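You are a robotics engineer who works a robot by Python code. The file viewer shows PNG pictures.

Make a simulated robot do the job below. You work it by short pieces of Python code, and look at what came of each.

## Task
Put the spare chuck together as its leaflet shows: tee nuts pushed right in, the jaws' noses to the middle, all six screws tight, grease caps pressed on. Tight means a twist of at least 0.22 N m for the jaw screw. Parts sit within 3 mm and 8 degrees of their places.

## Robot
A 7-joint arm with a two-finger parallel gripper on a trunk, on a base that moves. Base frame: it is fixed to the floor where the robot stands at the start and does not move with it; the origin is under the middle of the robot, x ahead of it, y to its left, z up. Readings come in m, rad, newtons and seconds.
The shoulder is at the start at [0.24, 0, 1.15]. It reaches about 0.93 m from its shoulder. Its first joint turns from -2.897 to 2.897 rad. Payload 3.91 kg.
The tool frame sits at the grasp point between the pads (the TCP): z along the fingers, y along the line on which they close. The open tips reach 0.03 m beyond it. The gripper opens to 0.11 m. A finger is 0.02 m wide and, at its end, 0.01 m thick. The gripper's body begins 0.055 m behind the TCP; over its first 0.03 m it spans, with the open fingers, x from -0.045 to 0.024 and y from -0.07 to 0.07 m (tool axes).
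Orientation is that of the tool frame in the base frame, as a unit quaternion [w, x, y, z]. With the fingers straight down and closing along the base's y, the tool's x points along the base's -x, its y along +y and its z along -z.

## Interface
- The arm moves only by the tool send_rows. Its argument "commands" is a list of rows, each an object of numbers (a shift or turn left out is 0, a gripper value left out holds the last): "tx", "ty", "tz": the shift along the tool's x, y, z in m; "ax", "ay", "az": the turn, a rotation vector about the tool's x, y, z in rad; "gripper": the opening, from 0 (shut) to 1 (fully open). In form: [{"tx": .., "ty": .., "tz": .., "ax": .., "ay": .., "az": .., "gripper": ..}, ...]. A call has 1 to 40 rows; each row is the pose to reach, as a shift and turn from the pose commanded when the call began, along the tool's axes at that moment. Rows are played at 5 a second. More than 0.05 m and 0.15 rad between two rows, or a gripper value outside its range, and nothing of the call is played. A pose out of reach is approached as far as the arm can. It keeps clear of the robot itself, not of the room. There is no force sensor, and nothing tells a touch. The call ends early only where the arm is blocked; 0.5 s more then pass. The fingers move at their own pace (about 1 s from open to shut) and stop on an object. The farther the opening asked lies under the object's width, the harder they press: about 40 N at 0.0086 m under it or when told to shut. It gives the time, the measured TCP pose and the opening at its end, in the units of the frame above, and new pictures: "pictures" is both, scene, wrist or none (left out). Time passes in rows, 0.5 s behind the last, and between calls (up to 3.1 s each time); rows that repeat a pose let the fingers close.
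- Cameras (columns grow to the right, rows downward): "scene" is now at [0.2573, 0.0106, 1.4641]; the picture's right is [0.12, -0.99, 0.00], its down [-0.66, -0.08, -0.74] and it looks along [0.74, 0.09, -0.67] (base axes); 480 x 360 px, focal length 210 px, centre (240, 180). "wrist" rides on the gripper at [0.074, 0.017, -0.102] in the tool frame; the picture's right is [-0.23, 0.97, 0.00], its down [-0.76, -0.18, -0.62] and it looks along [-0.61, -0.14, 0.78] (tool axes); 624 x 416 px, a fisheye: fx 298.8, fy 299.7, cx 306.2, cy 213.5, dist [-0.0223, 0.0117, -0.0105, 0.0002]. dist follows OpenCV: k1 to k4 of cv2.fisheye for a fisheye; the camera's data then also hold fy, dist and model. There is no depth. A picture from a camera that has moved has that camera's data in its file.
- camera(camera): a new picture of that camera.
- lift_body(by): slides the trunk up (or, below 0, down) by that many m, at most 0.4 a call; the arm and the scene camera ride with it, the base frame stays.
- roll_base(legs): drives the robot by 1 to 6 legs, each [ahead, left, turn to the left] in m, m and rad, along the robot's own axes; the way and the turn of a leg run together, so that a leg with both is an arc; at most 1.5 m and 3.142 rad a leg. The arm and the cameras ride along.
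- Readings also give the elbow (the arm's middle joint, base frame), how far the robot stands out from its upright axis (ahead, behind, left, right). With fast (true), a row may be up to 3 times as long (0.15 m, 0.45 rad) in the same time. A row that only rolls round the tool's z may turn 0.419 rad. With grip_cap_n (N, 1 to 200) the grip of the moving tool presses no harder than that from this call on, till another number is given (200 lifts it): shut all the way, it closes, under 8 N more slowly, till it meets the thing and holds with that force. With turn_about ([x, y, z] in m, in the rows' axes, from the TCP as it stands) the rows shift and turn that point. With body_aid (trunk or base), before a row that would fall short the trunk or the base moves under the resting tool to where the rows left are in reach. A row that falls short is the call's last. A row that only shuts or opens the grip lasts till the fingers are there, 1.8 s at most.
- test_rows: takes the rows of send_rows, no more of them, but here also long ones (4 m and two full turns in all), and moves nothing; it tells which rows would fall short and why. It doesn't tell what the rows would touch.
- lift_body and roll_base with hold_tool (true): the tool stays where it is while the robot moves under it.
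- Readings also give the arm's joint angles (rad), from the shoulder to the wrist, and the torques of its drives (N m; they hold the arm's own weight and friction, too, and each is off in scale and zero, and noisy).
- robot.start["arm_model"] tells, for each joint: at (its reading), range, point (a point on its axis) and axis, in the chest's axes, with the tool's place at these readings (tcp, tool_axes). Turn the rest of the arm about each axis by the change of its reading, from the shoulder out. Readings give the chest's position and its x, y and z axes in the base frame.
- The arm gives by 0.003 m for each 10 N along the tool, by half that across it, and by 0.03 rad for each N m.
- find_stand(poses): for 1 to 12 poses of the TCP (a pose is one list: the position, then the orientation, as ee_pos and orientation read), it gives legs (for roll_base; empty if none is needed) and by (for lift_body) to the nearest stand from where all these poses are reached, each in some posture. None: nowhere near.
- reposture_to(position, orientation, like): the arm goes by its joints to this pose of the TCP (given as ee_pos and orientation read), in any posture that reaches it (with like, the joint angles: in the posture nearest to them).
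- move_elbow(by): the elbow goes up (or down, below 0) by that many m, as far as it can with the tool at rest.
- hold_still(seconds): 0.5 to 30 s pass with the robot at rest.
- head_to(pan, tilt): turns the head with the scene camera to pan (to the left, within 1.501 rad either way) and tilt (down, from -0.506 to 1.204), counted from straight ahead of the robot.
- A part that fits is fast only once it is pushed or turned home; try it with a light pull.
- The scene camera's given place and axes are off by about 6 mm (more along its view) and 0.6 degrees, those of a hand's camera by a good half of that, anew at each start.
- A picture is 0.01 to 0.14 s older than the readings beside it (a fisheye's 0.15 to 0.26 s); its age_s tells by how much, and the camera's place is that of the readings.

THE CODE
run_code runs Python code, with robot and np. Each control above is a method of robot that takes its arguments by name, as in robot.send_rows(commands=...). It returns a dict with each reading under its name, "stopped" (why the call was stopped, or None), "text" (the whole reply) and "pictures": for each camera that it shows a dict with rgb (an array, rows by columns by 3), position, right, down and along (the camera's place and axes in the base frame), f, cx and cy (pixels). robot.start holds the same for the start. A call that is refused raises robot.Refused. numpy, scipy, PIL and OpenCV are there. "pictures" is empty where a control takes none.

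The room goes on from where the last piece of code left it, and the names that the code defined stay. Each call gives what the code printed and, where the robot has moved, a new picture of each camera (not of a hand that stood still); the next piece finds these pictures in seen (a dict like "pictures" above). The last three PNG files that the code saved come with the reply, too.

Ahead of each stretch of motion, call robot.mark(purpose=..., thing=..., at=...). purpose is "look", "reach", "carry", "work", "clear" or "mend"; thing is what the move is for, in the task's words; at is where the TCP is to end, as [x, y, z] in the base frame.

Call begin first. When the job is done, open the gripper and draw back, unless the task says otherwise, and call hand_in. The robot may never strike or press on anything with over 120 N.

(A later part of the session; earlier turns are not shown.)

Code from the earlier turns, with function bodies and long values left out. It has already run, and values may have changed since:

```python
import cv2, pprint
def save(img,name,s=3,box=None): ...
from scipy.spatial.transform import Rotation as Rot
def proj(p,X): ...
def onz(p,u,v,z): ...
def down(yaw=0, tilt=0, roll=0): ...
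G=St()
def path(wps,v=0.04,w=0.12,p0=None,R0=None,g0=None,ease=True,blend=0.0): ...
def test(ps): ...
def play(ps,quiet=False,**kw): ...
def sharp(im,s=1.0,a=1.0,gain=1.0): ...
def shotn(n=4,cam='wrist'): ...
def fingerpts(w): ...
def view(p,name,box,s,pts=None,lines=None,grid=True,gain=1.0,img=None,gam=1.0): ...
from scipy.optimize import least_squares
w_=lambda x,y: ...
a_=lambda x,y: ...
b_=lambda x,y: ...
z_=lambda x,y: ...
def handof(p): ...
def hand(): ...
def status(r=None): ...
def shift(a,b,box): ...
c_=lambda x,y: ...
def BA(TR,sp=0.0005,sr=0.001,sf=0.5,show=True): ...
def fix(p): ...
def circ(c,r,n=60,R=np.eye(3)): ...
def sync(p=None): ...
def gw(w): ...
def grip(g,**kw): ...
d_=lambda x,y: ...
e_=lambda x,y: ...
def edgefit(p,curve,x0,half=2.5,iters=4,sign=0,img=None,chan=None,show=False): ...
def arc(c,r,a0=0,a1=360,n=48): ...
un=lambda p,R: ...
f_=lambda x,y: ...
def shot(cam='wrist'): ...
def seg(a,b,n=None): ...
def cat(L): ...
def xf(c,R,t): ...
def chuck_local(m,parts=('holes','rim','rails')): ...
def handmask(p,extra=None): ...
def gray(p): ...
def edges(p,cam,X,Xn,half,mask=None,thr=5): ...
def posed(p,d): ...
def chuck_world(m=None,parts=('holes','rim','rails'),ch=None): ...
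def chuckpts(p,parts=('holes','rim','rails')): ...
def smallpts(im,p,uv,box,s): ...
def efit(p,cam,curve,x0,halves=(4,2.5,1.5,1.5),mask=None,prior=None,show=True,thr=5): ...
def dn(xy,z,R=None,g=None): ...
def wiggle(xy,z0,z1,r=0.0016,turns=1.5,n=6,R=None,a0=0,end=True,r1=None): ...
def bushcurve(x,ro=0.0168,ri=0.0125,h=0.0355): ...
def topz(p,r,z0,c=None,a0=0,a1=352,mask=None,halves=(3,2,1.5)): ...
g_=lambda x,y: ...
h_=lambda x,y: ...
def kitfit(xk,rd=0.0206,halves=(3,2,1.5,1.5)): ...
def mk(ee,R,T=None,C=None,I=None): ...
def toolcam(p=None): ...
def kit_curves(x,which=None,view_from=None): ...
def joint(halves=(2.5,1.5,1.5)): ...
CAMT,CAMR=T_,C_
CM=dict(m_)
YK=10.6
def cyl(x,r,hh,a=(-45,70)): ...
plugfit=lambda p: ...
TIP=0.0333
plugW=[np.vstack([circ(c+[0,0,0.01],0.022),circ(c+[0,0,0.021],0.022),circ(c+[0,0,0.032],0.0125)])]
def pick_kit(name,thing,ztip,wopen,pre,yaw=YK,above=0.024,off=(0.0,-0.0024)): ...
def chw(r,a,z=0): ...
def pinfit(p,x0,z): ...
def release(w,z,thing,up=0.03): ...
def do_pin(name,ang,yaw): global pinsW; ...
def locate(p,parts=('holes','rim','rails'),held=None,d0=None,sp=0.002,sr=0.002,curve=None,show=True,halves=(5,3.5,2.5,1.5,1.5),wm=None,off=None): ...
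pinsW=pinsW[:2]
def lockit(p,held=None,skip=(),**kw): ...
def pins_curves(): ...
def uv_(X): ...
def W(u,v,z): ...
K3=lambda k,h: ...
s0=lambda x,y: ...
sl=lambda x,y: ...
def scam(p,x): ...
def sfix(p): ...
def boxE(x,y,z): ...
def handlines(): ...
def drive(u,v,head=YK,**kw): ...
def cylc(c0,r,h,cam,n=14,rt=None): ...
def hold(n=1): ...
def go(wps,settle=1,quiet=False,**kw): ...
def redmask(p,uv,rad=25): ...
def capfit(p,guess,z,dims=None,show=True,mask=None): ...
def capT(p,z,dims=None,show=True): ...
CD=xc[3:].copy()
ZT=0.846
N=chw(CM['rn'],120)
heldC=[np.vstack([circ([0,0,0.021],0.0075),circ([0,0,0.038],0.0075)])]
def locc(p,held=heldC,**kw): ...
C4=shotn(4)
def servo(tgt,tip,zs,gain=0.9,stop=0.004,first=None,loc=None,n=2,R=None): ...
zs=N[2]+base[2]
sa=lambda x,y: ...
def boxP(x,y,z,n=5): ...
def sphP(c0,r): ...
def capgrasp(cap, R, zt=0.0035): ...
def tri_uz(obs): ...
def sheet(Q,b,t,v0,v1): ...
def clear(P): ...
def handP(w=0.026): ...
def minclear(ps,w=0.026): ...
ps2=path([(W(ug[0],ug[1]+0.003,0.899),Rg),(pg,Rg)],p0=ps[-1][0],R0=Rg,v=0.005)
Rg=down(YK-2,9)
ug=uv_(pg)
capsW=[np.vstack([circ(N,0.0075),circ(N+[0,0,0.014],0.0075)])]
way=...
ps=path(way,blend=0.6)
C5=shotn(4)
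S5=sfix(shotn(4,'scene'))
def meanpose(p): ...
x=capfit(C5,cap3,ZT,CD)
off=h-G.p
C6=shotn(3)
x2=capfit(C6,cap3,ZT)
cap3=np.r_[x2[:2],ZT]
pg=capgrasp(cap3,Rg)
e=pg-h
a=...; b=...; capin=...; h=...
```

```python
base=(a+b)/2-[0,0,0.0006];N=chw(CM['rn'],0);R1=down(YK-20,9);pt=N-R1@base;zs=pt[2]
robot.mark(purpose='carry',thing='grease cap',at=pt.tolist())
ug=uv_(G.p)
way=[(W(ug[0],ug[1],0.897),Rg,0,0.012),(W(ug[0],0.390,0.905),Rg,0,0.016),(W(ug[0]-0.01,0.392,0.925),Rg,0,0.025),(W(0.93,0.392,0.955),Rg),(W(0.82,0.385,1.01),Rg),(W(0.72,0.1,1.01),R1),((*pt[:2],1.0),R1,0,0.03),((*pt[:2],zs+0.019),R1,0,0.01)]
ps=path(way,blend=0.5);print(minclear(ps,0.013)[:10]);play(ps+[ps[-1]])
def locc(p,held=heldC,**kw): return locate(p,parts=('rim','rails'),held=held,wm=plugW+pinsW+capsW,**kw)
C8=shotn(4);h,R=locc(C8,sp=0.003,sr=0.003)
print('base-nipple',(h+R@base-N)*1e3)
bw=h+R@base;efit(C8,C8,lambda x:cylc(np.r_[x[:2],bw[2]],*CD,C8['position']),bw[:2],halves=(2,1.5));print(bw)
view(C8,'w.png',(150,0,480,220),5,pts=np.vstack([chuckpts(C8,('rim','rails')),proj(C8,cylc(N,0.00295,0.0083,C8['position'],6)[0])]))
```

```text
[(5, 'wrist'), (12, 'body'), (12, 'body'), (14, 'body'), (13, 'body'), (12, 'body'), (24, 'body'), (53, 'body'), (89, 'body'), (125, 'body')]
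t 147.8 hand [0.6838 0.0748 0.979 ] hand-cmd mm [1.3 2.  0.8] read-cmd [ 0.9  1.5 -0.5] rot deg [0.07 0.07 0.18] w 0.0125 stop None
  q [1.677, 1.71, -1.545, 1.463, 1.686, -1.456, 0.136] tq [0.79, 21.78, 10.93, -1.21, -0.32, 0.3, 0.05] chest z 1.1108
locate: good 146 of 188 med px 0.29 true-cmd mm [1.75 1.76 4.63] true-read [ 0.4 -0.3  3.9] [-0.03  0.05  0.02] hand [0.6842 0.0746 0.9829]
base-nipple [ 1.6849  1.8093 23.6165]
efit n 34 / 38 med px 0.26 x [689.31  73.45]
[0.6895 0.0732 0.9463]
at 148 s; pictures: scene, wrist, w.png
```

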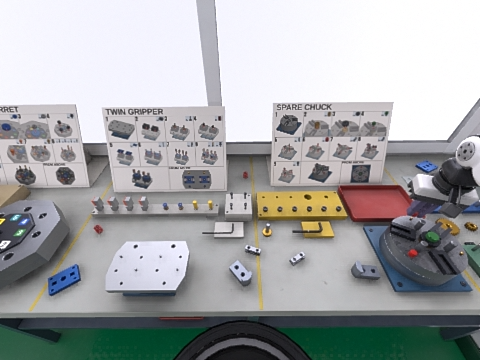

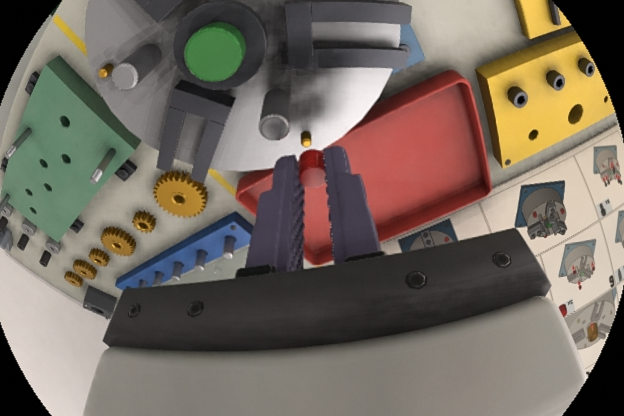

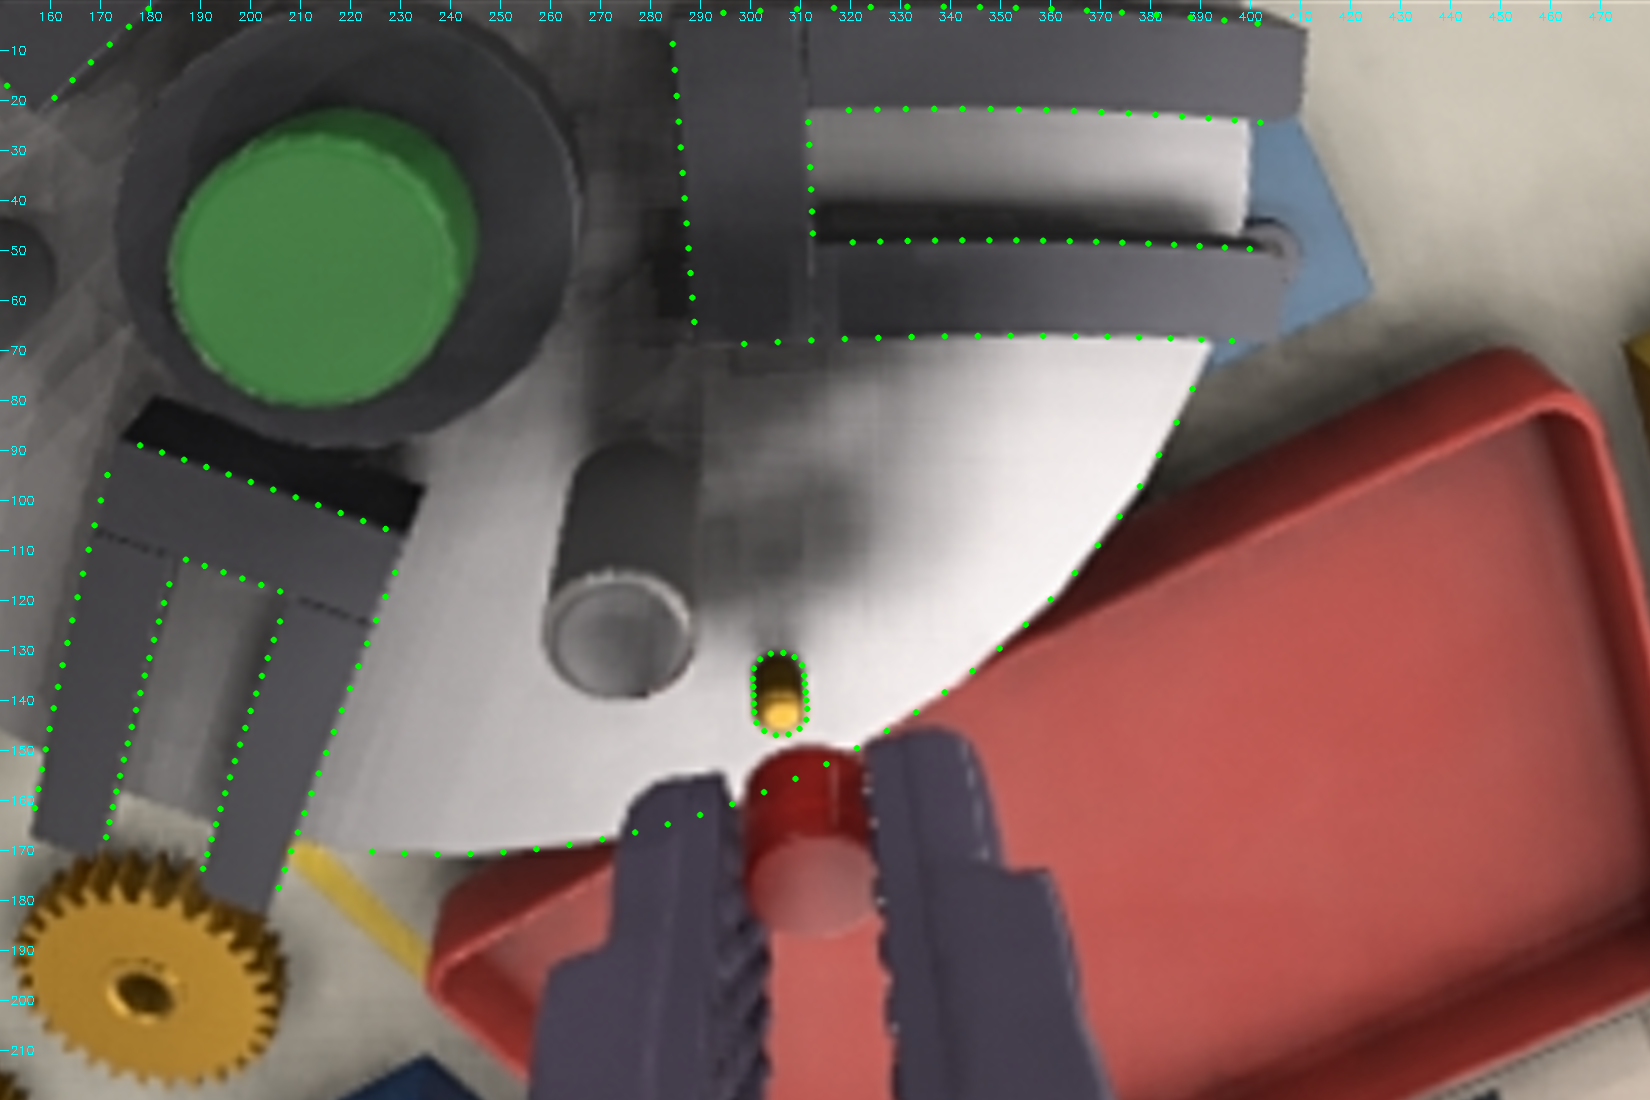

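```python
def servoz(tgt,tip,hs,gain=0.9,stop=0.0025,first=None,loc=None,n=2,R=None):
    """bring the tool point tip to the heights hs above tgt, keeping it over tgt"""
    p=first;xy=G.p[:2].copy();lags=[p['true'][0][2]-G.p[2]]
    for hh in hs:
        h,Rh=p['true'];t=h+Rh@tip;xy=xy+gain*(tgt-t)[:2];z0=G.p[2];z=z0+(tgt[2]+hh-t[2]);k=max(1,int(np.ceil(abs(z-z0)/0.004)))
        r=play([dn(xy,z0+(z-z0)*min(1,(i+1)/k),R) for i in range(k+1)],quiet=True)
        p=shotn(n);h,Rh=loc(p);t=h+Rh@tip;lag=h[2]-z
        print('want',round(hh*1e3,1),'lag mm',round(lag*1e3,1),'tip-target mm',np.round((t-tgt)*1e3,2),'tilt',np.round(np.degrees(Rh[:2,2]),2),'tq',r['joint torques'][:4])
        p['hit']=lag-max(np.mean(lags),0.0005)>stop or bool(r['stopped'])
        if p['hit']: print('contact');break
        lags.append(lag)
    return p
def press(depth,thing,hold=1):
    robot.mark(purpose='work',thing=thing,at=G.p.tolist());xy=G.p[:2].copy();z=G.p[2]
    play([dn(xy,z-depth/2),dn(xy,z-depth)]+[dn(xy,z-depth)]*hold)
p=servoz(N,base,[0.015,0.0105,0.005,0.0005],first=C8,loc=lambda p:locc(p,show=False))
if not p['hit']:
    zc=G.p[2];press(0.0095,'grease cap');p=shotn(3);h,R=locc(p);print('base-nipple',(h+R@base-N)*1e3)
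view(p,'w.png',(270,120,350,200),10,pts=proj(p,circ(N,0.0068,24)))
```

```text
want 15.0 lag mm -0.1 tip-target mm [-0.01 -0.63 10.32] tilt [ 8.75 -1.48] tq [0.71, 21.45, 10.86, -1.29]
want 10.5 lag mm -2.2 tip-target mm [ 0.79 -0.69  8.4 ] tilt [ 8.85 -1.47] tq [0.85, 21.37, 10.79, -1.28]
want 5.0 lag mm -1.9 tip-target mm [ 0.08 -0.23  5.25] tilt [ 8.95 -1.59] tq [0.23, 20.75, 10.4, -0.49]
want 0.5 lag mm 1.1 tip-target mm [0.18 0.15 3.51] tilt [ 9.1  -1.72] tq [0.49, 19.29, 9.36, -0.1]
t 151.4 hand [0.6811 0.0721 0.96  ] hand-cmd mm [ 0.9 -0.4  7.9] read-cmd [ 1.1 -0.2  8.8] rot deg [-0.39 -0.59  0.15] w 0.0125 stop None
  q [1.688, 1.677, -1.557, 1.482, 1.648, -1.428, 0.141] tq [1.04, 13.29, 3.74, 0.66, 0.66, -1.4, 0.06] chest z 1.1117
locate: good 167 of 208 med px 0.2 true-cmd mm [2.1  0.49 6.54] true-read [ 1.2  0.9 -1.3] [0.01 0.04 0.01] hand [0.6823 0.073  0.9587]
base-nipple [ 0.174   0.0245 -0.4834]
at 151 s; pictures: scene, wrist, w.png
```

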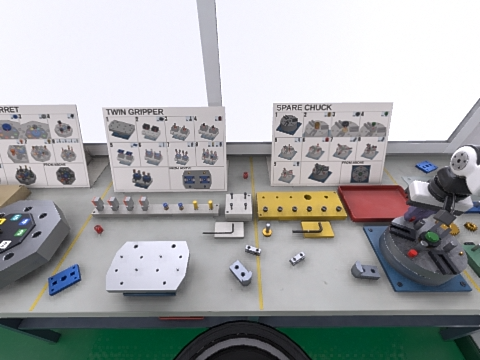

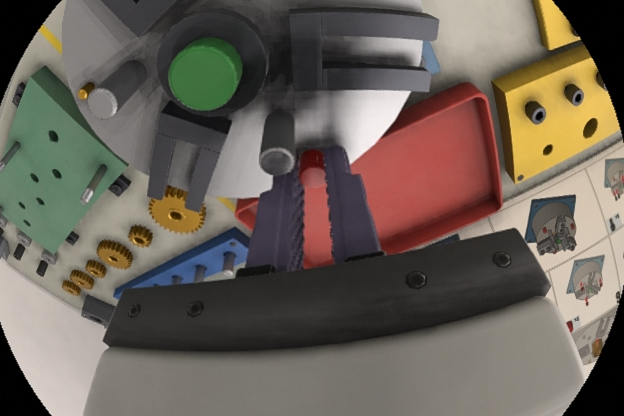

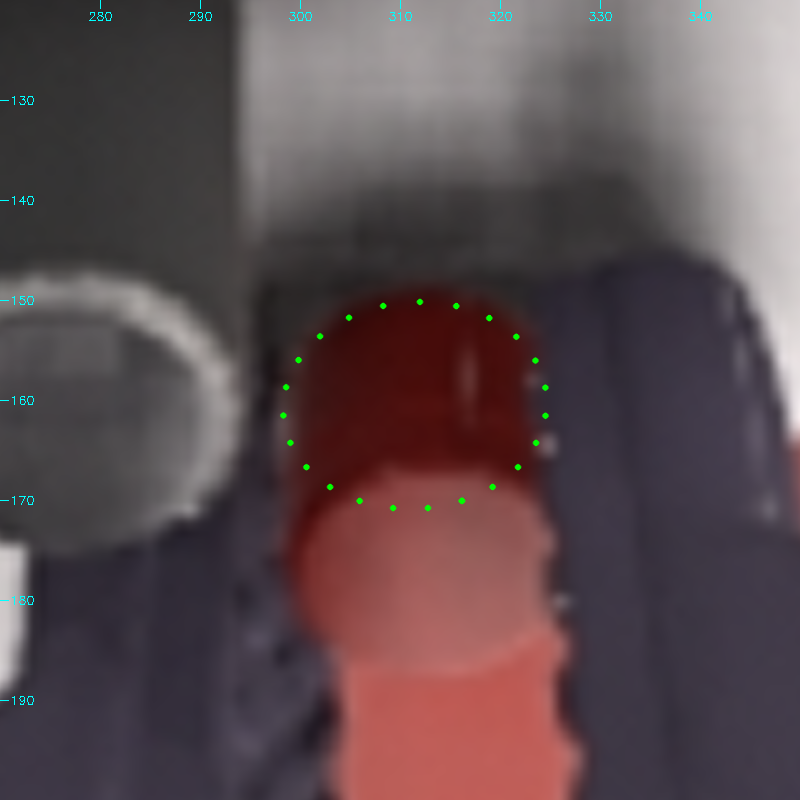

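```python
release(0.020,zs-0.001,'grease cap')
capsW.append(np.vstack([circ(N,0.0075),circ(N+[0,0,0.014],0.0075)]))
cap2=W(1.0155,-0.1387,ZT)
robot.mark(purpose='reach',thing='grease cap',at=(cap2+[0,0,0.04]).tolist())
go([((*G.p[:2],1.0),None,None,0.02),(W(0.74,-0.08,1.05),down(YK+10,12),gw(0.026))],quiet=True,blend=0.5)
P0,R0=G.p.copy(),G.R.copy()
drive(0.05,-0.27,hold_tool=True);print(G.last['text'])
SC=sfix(shotn(6,'scene'));save(SC['rgb'],'s.png',3.5,(0,80,480,360))
for yaw in (45,60,75,90,105):
    for tilt in (10,15,20,25,30):
        R=down(YK+yaw,tilt);p=capgrasp(cap2,R);print(yaw,tilt,{k:round(float(clear(p+P@R.T).min())*1e3) for k,P in handP().items()},'wrist uv',uv_(p+R@[0,0,-.205]).round(3))
```

```text
base [0.0981, -0.2791, 0.178] uv [ 0.045 -0.292  0.   ] stop None stands out [0.728, 0.34, 0.34, 0.34]
time: 170.4
ee_pos: [0.7491, 0.0287, 1.0511]
orientation: [0.102, -0.175, 0.979, 0.017]
grip_width: 0.0255
joint angles: [0.609, 2.032, -1.518, 1.916, 1.833, -1.377, 1.147]
joint torques: [0.7, 15.78, 10.06, -3.59, -0.39, 0.1, 0.04]
elbow: [0.6405, -0.3398, 1.2751]
trunk travel left (down, up): [-0.628, 0.055]
robot x, y, heading: [0.0981, -0.2791, 0.178]
stands out: [0.728, 0.34, 0.34, 0.34]
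chest position: [0.2369, -0.256, 1.1125]
chest axes: [[0.9839, 0.179, 0.0002], [-0.179, 0.9839, -0.0001], [-0.0002, 0.0, 1.0]]
head pan, tilt: [0.0, 0.757]
45 10 {'fing': 25, 'body': 0, 'flange': 2, 'wrist': 14, 'cam': 70} wrist uv [ 0.986 -0.168  1.086]
45 15 {'fing': 25, 'body': 0, 'flange': 7, 'wrist': 31, 'cam': 76} wrist uv [ 0.972 -0.182  1.082]
45 20 {'fing': 24, 'body': 0, 'flange': 15, 'wrist': 48, 'cam': 82} wrist uv [ 0.959 -0.196  1.077]
45 25 {'fing': 25, 'body': 0, 'flange': 23, 'wrist': 63, 'cam': 87} wrist uv [ 0.945 -0.209  1.069]
45 30 {'fing': 28, 'body': 0, 'flange': 32, 'wrist': 78, 'cam': 92} wrist uv [ 0.933 -0.221  1.06 ]
60 10 {'fing': 27, 'body': 0, 'flange': 6, 'wrist': 15, 'cam': 83} wrist uv [ 0.995 -0.174  1.086]
60 15 {'fing': 28, 'body': 0, 'flange': 15, 'wrist': 33, 'cam': 92} wrist uv [ 0.985 -0.192  1.082]
60 20 {'fing': 31, 'body': 0, 'flange': 23, 'wrist': 50, 'cam': 99} wrist uv [ 0.975 -0.208  1.077]
60 25 {'fing': 35, 'body': 1, 'flange': 32, 'wrist': 67, 'cam': 105} wrist uv [ 0.966 -0.225  1.069]
60 30 {'fing': 38, 'body': 2, 'flange': 42, 'wrist': 83, 'cam': 111} wrist uv [ 0.957 -0.24   1.06 ]
75 10 {'fing': 31, 'body': 0, 'flange': 11, 'wrist': 15, 'cam': 94} wrist uv [ 1.005 -0.179  1.086]
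75 15 {'fing': 35, 'body': 0, 'flange': 20, 'wrist': 34, 'cam': 104} wrist uv [ 1.    -0.198  1.082]
75 20 {'fing': 40, 'body': 1, 'flange': 30, 'wrist': 52, 'cam': 107} wrist uv [ 0.995 -0.216  1.077]
75 25 {'fing': 44, 'body': 6, 'flange': 40, 'wrist': 61, 'cam': 109} wrist uv [ 0.99  -0.234  1.069]
75 30 {'fing': 47, 'body': 14, 'flange': 50, 'wrist': 66, 'cam': 111} wrist uv [ 0.985 -0.252  1.06 ]
90 10 {'fing': 38, 'body': 1, 'flange': 13, 'wrist': 13, 'cam': 75} wrist uv [ 1.016 -0.18   1.086]
90 15 {'fing': 44, 'body': 4, 'flange': 24, 'wrist': 32, 'cam': 75} wrist uv [ 1.016 -0.2    1.082]
90 20 {'fing': 49, 'body': 12, 'flange': 35, 'wrist': 35, 'cam': 75} wrist uv [ 1.016 -0.219  1.077]
90 25 {'fing': 53, 'body': 20, 'flange': 46, 'wrist': 35, 'cam': 75} wrist uv [ 1.016 -0.238  1.069]
90 30 {'fing': 55, 'body': 23, 'flange': 47, 'wrist': 35, 'cam': 75} wrist uv [ 1.016 -0.256  1.06 ]
105 10 {'fing': 46, 'body': 9, 'flange': 15, 'wrist': 11, 'cam': 49} wrist uv [ 1.026 -0.179  1.086]
105 15 {'fing': 49, 'body': 11, 'flange': 28, 'wrist': 19, 'cam': 46} wrist uv [ 1.031 -0.198  1.082]
105 20 {'fing': 48, 'body': 8, 'flange': 29, 'wrist': 14, 'cam': 44} wrist uv [ 1.036 -0.216  1.077]
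105 25 {'fing': 46, 'body': 6, 'flange': 25, 'wrist': 9, 'cam': 42} wrist uv [ 1.041 -0.234  1.069]
105 30 {'fing': 45, 'body': 4, 'flange': 21, 'wrist': 5, 'cam': 40} wrist uv [ 1.046 -0.252  1.06 ]
at 170 s; pictures: scene, wrist, s.png
```

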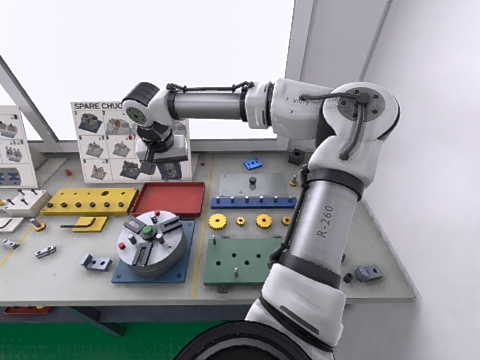

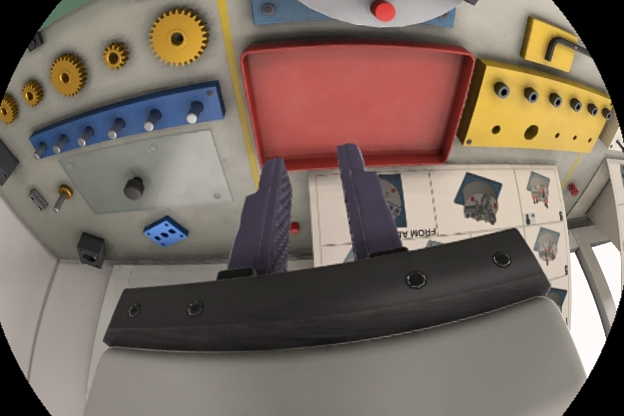

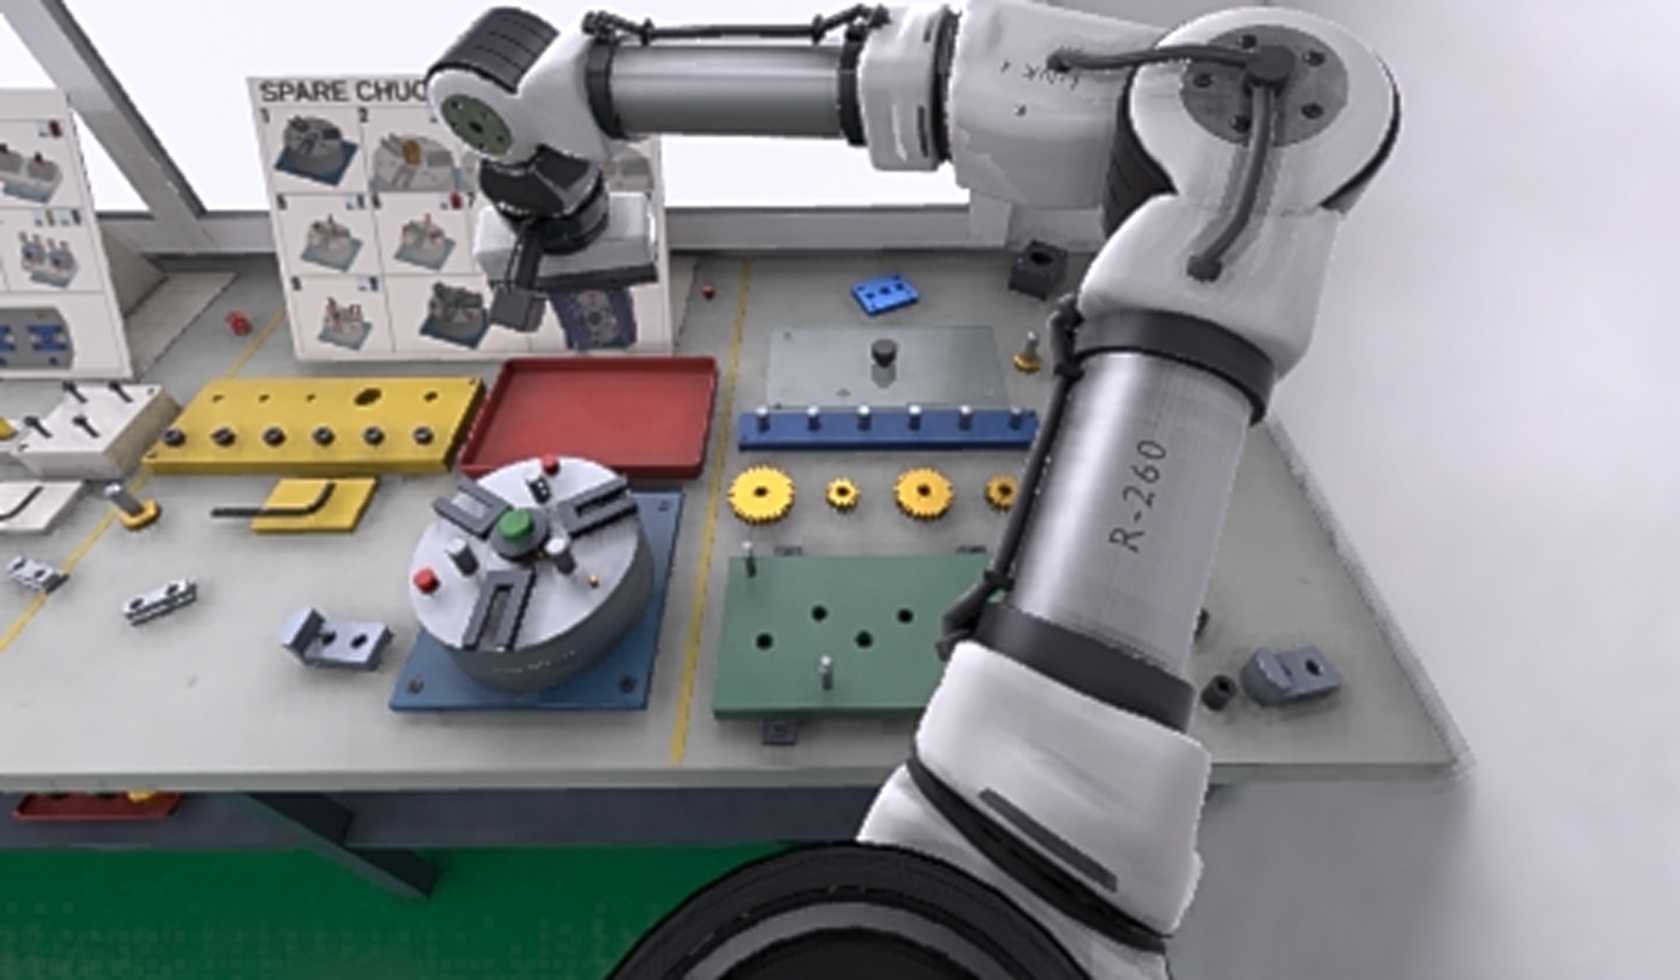

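```python
C9=shotn(4);meanpose(C9);x=capfit(C9,cap2,ZT);print(uv_(np.r_[x[:2],ZT]),'sheet corner',uv_(onz(C9,308.5,170.5,ZT+.002)),uv_(onz(SC,*sa(671,357),ZT+.002)))
cap2=np.r_[x[:2],ZT]
Rg=down(YK+77,27);pg=capgrasp(cap2,Rg);ug=uv_(pg);print(ug,uv_(pg+Rg@[0,0,-.205]))
way=[(W(0.84,-0.19,1.0),down(YK+50,20),gw(0.026)),(W(0.97,-0.20,0.95),Rg),(pg+W(-0.003,-0.012,0.024),Rg,None,0.025)]
ps=path(way,blend=0.6);print(minclear(ps));test(ps+path([(pg,Rg)],p0=ps[-1][0],R0=Rg,v=0.012));print(minclear([(pg,Rg,0)]))
```

```text
efit n 38 / 38 med px 0.1 x [1026.91   54.03    6.2    14.48]
[ 1.0193 -0.1358  0.846 ] sheet corner [ 0.9065 -0.1085  0.848 ] [ 0.907  -0.1058  0.848 ]
[ 1.0163 -0.1487  0.8833] [ 0.9954 -0.2394  1.0659]
[(202, 'fing'), (183, 'fing'), (165, 'fing'), (149, 'fing'), (135, 'fing'), (123, 'fing'), (106, 'fing'), (84, 'fing'), (68, 'fing'), (58, 'fing'), (53, 'fing'), (46, 'body'), (31, 'body'), (23, 'body')]
every row is in reach
[(8, 'body')]
at 170 s; pictures: scene, wrist
```

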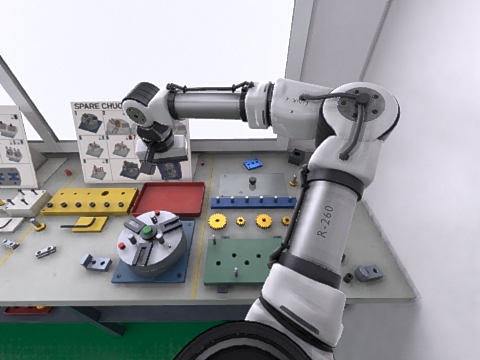

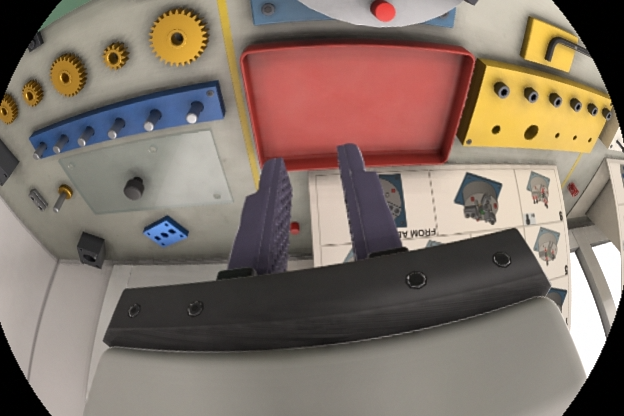

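```python
def capgrasp(cap,R,zt=0.0032,px=0.002):
    tl=np.arccos(-R[2,2]);pt=np.array([px,-0.0003,TIP-0.006]);hgt=zt+(0.0085-px)*np.sin(tl)+0.006*np.cos(tl)
    return cap+[0,0,hgt]-R@pt
pg=capgrasp(cap2,Rg)
way[-1]=(pg+W(-0.002,-0.008,0.024),Rg,None,0.025)
go(way,blend=0.6)
C10=shotn(3);h,R=meanpose(C10);x=capfit(C10,cap2,ZT);cap2=np.r_[x[:2],ZT];pg=capgrasp(cap2,Rg);e=pg-h;print(e*1e3)
go([(G.p+e+[0,0,0.012],Rg),(G.p+e+[0,0,0.008],Rg,None,0.005)],v=0.008,ease=False)
C11=shotn(3);h,R=meanpose(C11);x=capfit(C11,cap2,ZT);cap2=np.r_[x[:2],ZT];pg=capgrasp(cap2,Rg);e=pg-h;print(e*1e3)
if np.hypot(*e[:2])<0.005:
    go([(G.p+e+[0,0,-0.0003],Rg,gw(0.022))],v=0.005,ease=False,settle=0,quiet=True);grip(0.0)
    C12=shotn(4);h,R=meanpose(C12);a,b=capin(C12);view(C12,'w.png',(270,110,350,200),10)
```

```text
t 173.9 hand [1.0254 0.0349 0.9042] hand-cmd mm [-0.3 -0.3 -2.6] read-cmd [ 0.8 -0.9 -1.5] rot deg [-0.04  0.19  0.08] w 0.0255 stop None
  q [0.201, 1.47, -1.361, 0.567, 1.744, -1.347, -1.038] tq [0.91, 26.84, 6.86, 1.65, 0.12, 0.39, 0.09] chest z 1.117
efit n 32 / 38 med px 0.29 x [1021.86   59.77    6.95   12.67]
[ -4.4184  14.1213 -23.0152]
t 175.2 hand [1.0214 0.0495 0.8899] hand-cmd mm [ 0.2  0.1 -1.8] read-cmd [-0.7 -0.6 -0.7] rot deg [-0.15  0.06  0.28] w 0.0255 stop None
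  q [0.182, 1.449, -1.361, 0.571, 1.726, -1.323, -1.023] tq [1.02, 26.81, 6.66, 1.7, 0.18, 0.37, 0.08] chest z 1.117
efit n 35 / 38 med px 0.21 x [1020.99   56.66    6.68   14.31]
[-1.1068 -3.3252 -8.3722]
t 177.0 hand [1.0212 0.0448 0.881 ] hand-cmd mm [ 1.  -1.2 -2.1] read-cmd [ 0.9 -0.6  0.1] rot deg [-0.16  0.12  0.18] w 0.0123 stop None
  q [0.195, 1.433, -1.361, 0.59, 1.719, -1.314, -1.023] tq [0.55, 26.86, 6.82, 1.58, 0.24, 0.28, 0.06] chest z 1.117
by size [ 7.6728 -0.4437 34.3786] by bench height [ 6.6315 -0.5293 37.3404] dims [ 6.5356 12.3991]
at 177 s; pictures: scene, wrist, w.png
```

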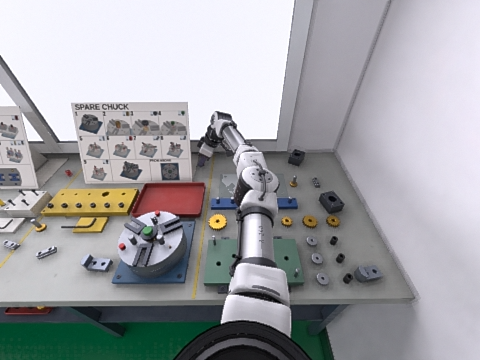

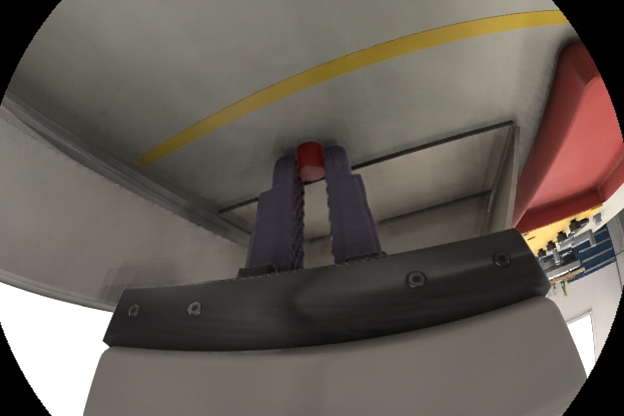

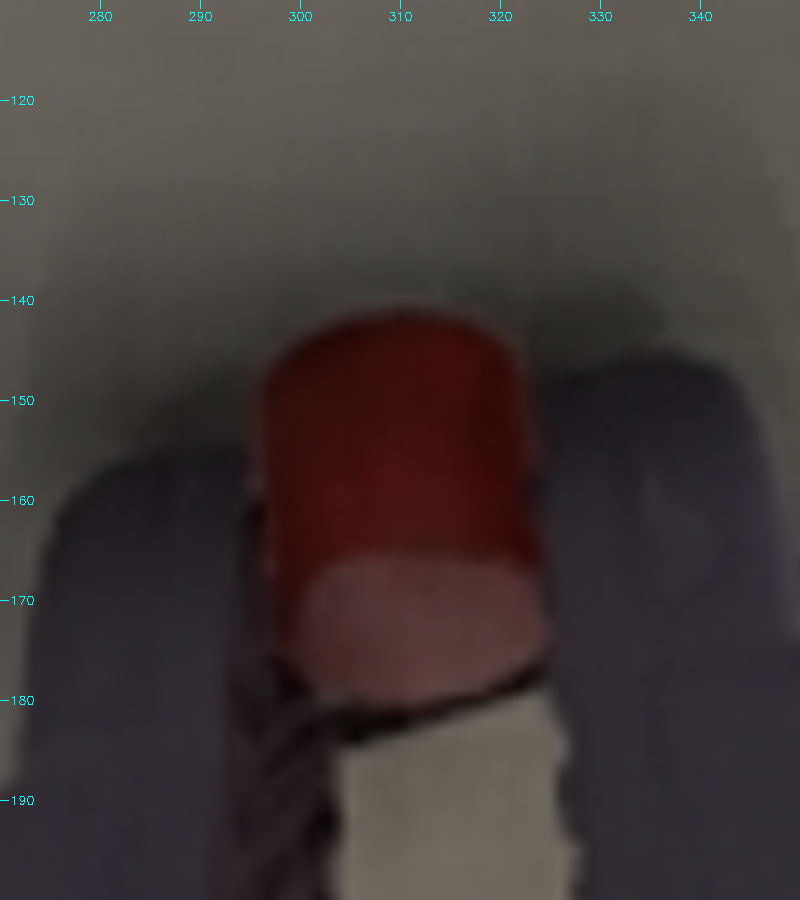

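```python
base=a*0.7+b*0.3;N=chw(CM['rn'],240);R1=down(YK+77,27);pt=N-R1@base;zs=pt[2]
robot.mark(purpose='carry',thing='grease cap',at=pt.tolist())
way=[(G.p+W(-0.002,-0.008,0.02),Rg,0,0.012),(W(0.97,-0.20,0.95),Rg),(W(0.75,-0.18,1.0),R1),((*pt[:2],0.995),R1,0,0.03),((*pt[:2],zs+0.021),R1,0,0.01)]
ps=path(way,blend=0.5);r=test(ps)
if 'every row' in r['text']:
    play(ps+[ps[-1]])
    heldC2=[np.vstack([circ([0.001,0,0.02],0.009),circ([0.007,0,0.038],0.009)])]
    C13=shotn(5);h,R=locc(C13,held=heldC2,sp=0.003,sr=0.003)
    print('base-nipple',(h+R@base-N)*1e3)
    view(C13,'w.png',(150,20,480,260),5,pts=np.vstack([chuckpts(C13,('rim','rails')),proj(C13,cylc(N,0.00295,0.0083,C13['position'],6)[0])]))
```

```text
every row is in reach
t 181.4 hand [ 0.5944 -0.0189  0.9771] hand-cmd mm [ 0.7 -1.2 -1.3] read-cmd [-0.7 -1.8 -0.7] rot deg [-0.18  0.03  0.17] w 0.0122 stop None
  q [0.974, 1.571, -1.405, 2.517, 1.613, -1.206, 0.213] tq [1.04, 12.73, 8.76, -1.16, -0.23, 0.53, 0.03] chest z 1.1166
locate: good 55 of 90 med px 0.29 true-cmd mm [ 5.13  2.87 -2.54] true-read [ 4.4  4.1 -1.3] [ 0.    0.04 -0.03] hand [ 0.5988 -0.0148  0.9759]
base-nipple [ 5.0654  2.7602 18.4328]
at 181 s; pictures: scene, wrist, w.png
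```

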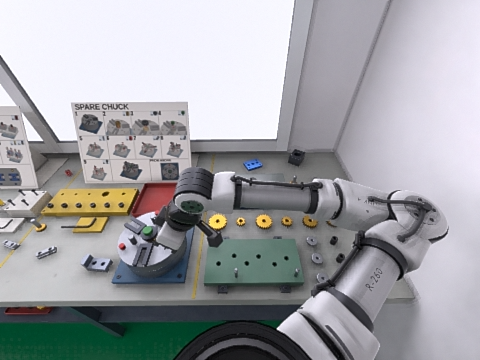

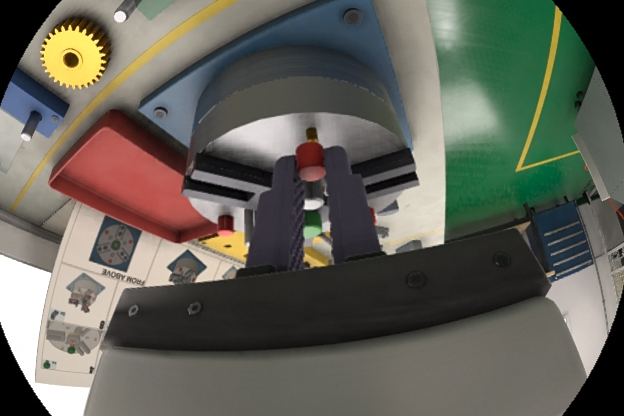

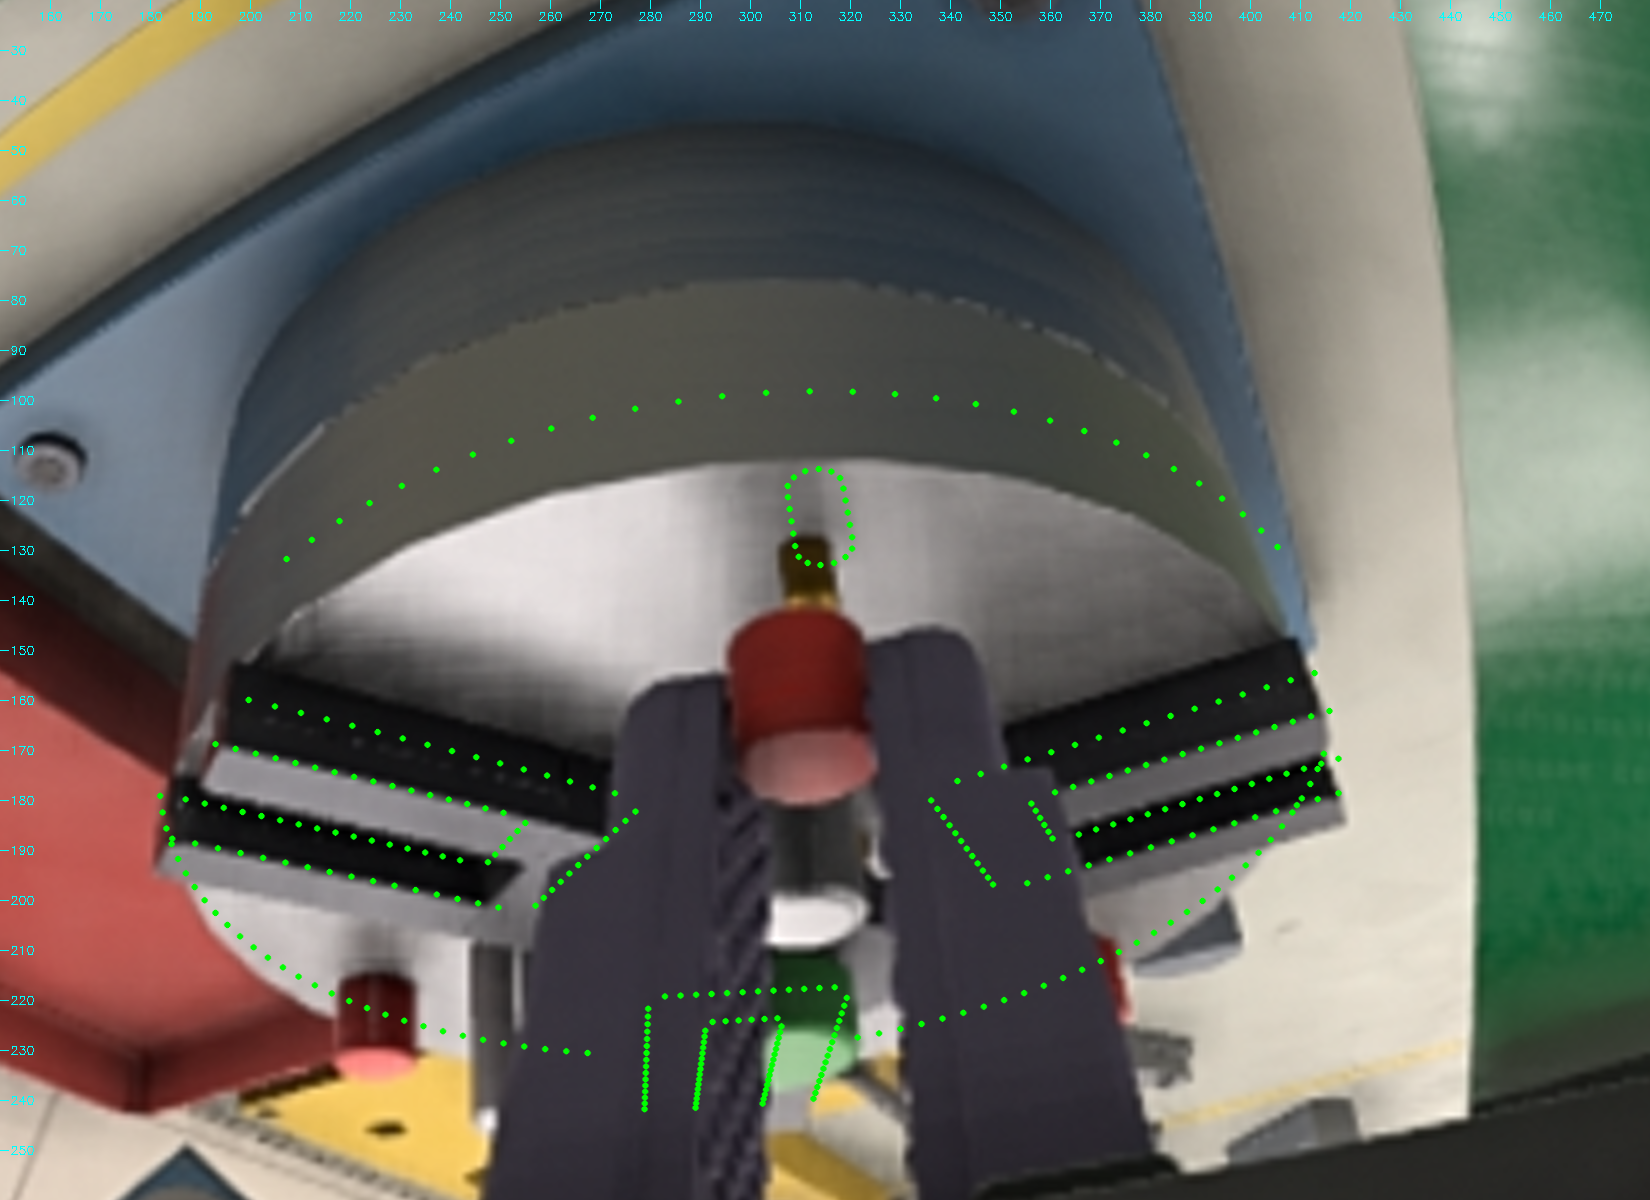

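```python
def coarse(p,X,Xn,mask,d,rng=0.009,step=0.001):
    g=np.sqrt(p['rgb'].astype(np.float32))*16;g=cv2.GaussianBlur(g,(0,0),0.8)
    gx=cv2.Sobel(g,cv2.CV_32F,1,0)/8;gy=cv2.Sobel(g,cv2.CV_32F,0,1)/8
    h,R=posed(p,d);cam=mk(h,R);uv=proj(cam,X);tn=proj(cam,Xn)-uv;tn/=np.linalg.norm(tn,axis=1)[:,None];n=np.stack([tn[:,1],-tn[:,0]],1)
    iu=np.clip(uv.round().astype(int),0,[623,415]);ok=(mask[iu[:,1],iu[:,0]]==0)&(uv[:,1]>3)&(uv[:,1]<410)&(uv[:,0]>3)&(uv[:,0]<620)
    a=np.arange(-rng,rng+1e-9,step);D=np.array(np.meshgrid(a,a,a)).reshape(3,-1).T
    U=proj(cam,X[ok][None]-D[:,None]).astype(np.float32);n=n[ok]
    sx=cv2.remap(gx,U[...,0],U[...,1],cv2.INTER_LINEAR);sy=cv2.remap(gy,U[...,0],U[...,1],cv2.INTER_LINEAR)
    m=np.linalg.norm(sx*n[None,:,0,None]+sy*n[None,:,1,None],axis=2);sc=np.minimum(m,12).mean(1)*(1-0.08*(np.linalg.norm(D,axis=1)/rng)**2)
    return D[sc.argmax()]
def locate(p,parts=('rim','rails'),held=None,sp=0.003,sr=0.0025,curve=None,show=True,halves=(2.5,2,1.5,1.5),wm=None,off=None,rng=0.009):
    X,Xn=chuck_world(parts=parts) if curve is None else curve;mask=handmask(p,held)
    dr=np.r_[p['rd'][0]-p['ee'],Rot.from_matrix(p['rd'][1]@p['R'].T).as_rotvec()]
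    if off is not None: dr[:3]+=off
    d=dr.copy()
    if wm is not None:
        cc=mk(*posed(p,d));m2=np.zeros_like(mask)
        for P in wm: cv2.fillConvexPoly(m2,cv2.convexHull(proj(cc,P).astype(np.int32)),1)
        mask=mask|cv2.dilate(m2,np.ones((7,7),np.uint8))
    d[:3]+=coarse(p,X,Xn,mask,d,rng);dp=d.copy()
    for half in halves:
        tg,n,ok=edges(p,mk(*posed(p,d)),X,Xn,half,mask);sc=max(0.7,half/2.5)
        def f(d):
            e=((proj(mk(*posed(p,d)),X[ok])-tg[ok])*n[ok]).sum(1)/0.6
            return np.r_[np.sign(e)*sc*np.sqrt(np.log1p((e/sc)**2)),(d-dp)[:3]/sp,(d-dp)[3:]/sr*2]
        d=least_squares(f,d,x_scale=1e-3,max_nfev=15).x
    e=np.abs(((proj(mk(*posed(p,d)),X[ok])-tg[ok])*n[ok]).sum(1));score=(e<0.5).sum();med=np.median(e)
    p['dv']=d;fix(p);p['true']=posed(p,d);p['score']=score;p['med']=med
    if show or med>0.3 or score<60: print('locate: good',score,'of',ok.sum(),'med px',np.round(med,2),'true-cmd mm',np.round(d[:3]*1e3,2),'true-read',np.round((d-dr)[:3]*1e3,1),np.round(np.degrees(d-dr)[3:],2),'hand',p['true'][0])
    return p['true']
h,R=locc(C13,held=heldC2)
print('base-nipple',(h+R@base-N)*1e3)
def capfull(c0,cam,r,hh):
    a=np.degrees(np.arctan2(*(cam[:2]-c0[:2])[::-1]));return cat([arc(c0,r,a-75,a+75,20),arc(c0+[0,0,hh],r,a+110,a+250,20),arc(c0+[0,0,hh],r,a-60,a+60,14)])
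x=efit(C13,C13,lambda x:capfull(x,C13['position'],*CD),h+R@base,halves=(2,1.5,1.5));print(R.T@(x-h)*1e3)
for q in (C4,C8):
    hq,Rq=q['true'];x_=efit(q,q,lambda x:capfull(x,q['position'],*CD),hq+Rq@[0,0,0.0365],halves=(3,2,1.5,1.5));print(Rq.T@(x_-hq)*1e3)
view(C13,'w.png',(170,90,440,260),6,pts=np.vstack([chuckpts(C13,('rim','rails')),proj(C13,cylc(N,0.00295,0.0083,C13['position'],6)[0]),proj(C13,capfull(x,C13['position'],*CD)[0])]))
```

```text
locate: good 103 of 137 med px 0.21 true-cmd mm [ 2.09 -4.66 -4.18] true-read [ 1.4 -3.4 -2.9] [ 0.03  0.04 -0.02] hand [ 0.5958 -0.0223  0.9742]
base-nipple [ 2.0209 -4.7554 16.7972]
efit n 54 / 54 med px 0.2 x [596.22 -14.22 940.64]
[ 7.9325 -0.1639 33.6476]
efit n 49 / 54 med px 0.3 x [574.48 112.14 941.79]
[-0.57   -0.5168 36.7135]
efit n 47 / 54 med px 0.28 x [687.95  74.07 948.26]
[ 1.6368  0.1006 34.7601]
at 181 s; pictures: w.png
```

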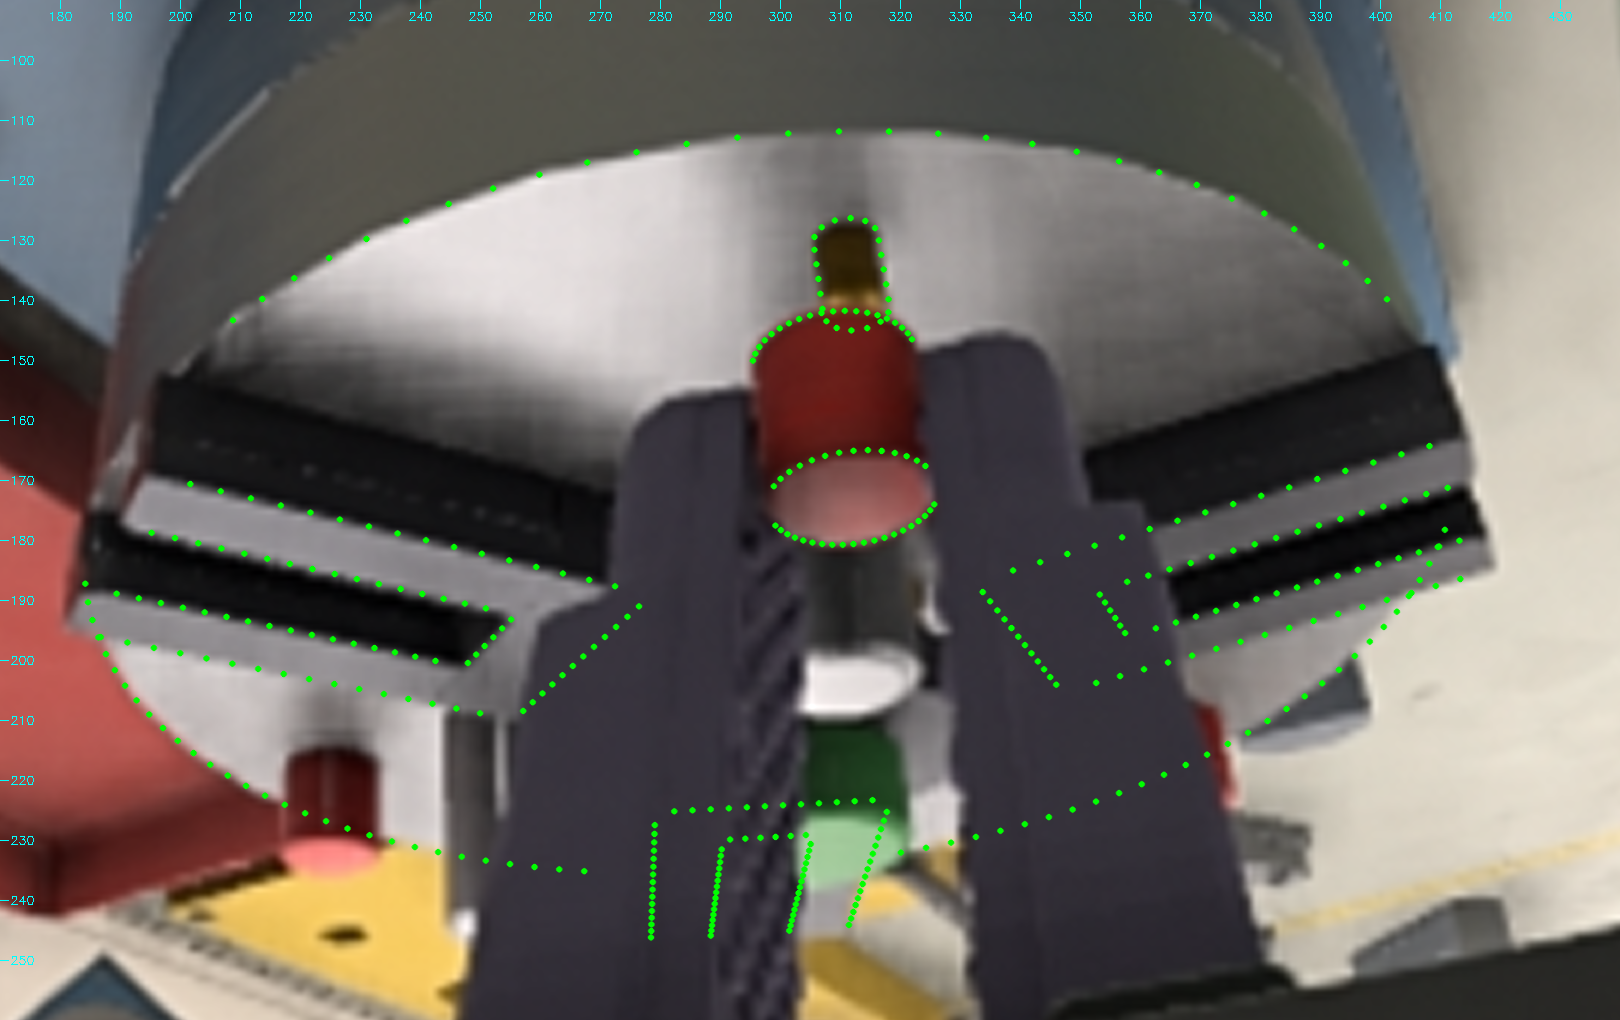

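```python
b0=R.T@(x-h);base=CAMT+(b0-CAMT)*(0.035-CAMT[2])/(b0[2]-CAMT[2]);print(base*1e3)
lc=lambda p:locc(p,held=heldC2,show=False)
p=servoz(N,base,[0.014,0.011,0.0065,0.003],first=C13,loc=lc,stop=0.002)
view(p,'w.png',(270,110,350,200),10,pts=proj(p,cylc(N,0.00295,0.0083,p['position'],6)[0]))
```

```text
[ 7.2671 -0.3037 35.    ]
want 14.0 lag mm -3.8 tip-target mm [ 1.13 -0.45 14.34] tilt [ 0.99 25.85] tq [0.89, 12.46, 8.55, -1.0]
want 11.0 lag mm -1.6 tip-target mm [ 0.78 -0.3  13.22] tilt [ 0.91 25.97] tq [1.08, 12.87, 8.76, -0.93]
want 6.5 lag mm -4.5 tip-target mm [-0.41  1.04  3.65] tilt [ 1.02 25.91] tq [0.55, 12.73, 8.48, 0.42]
want 3.0 lag mm -4.1 tip-target mm [-0.32  1.08  3.42] tilt [ 1.05 26.06] tq [0.37, 12.53, 8.2, 0.33]
at 184 s; pictures: scene, wrist, w.png
```

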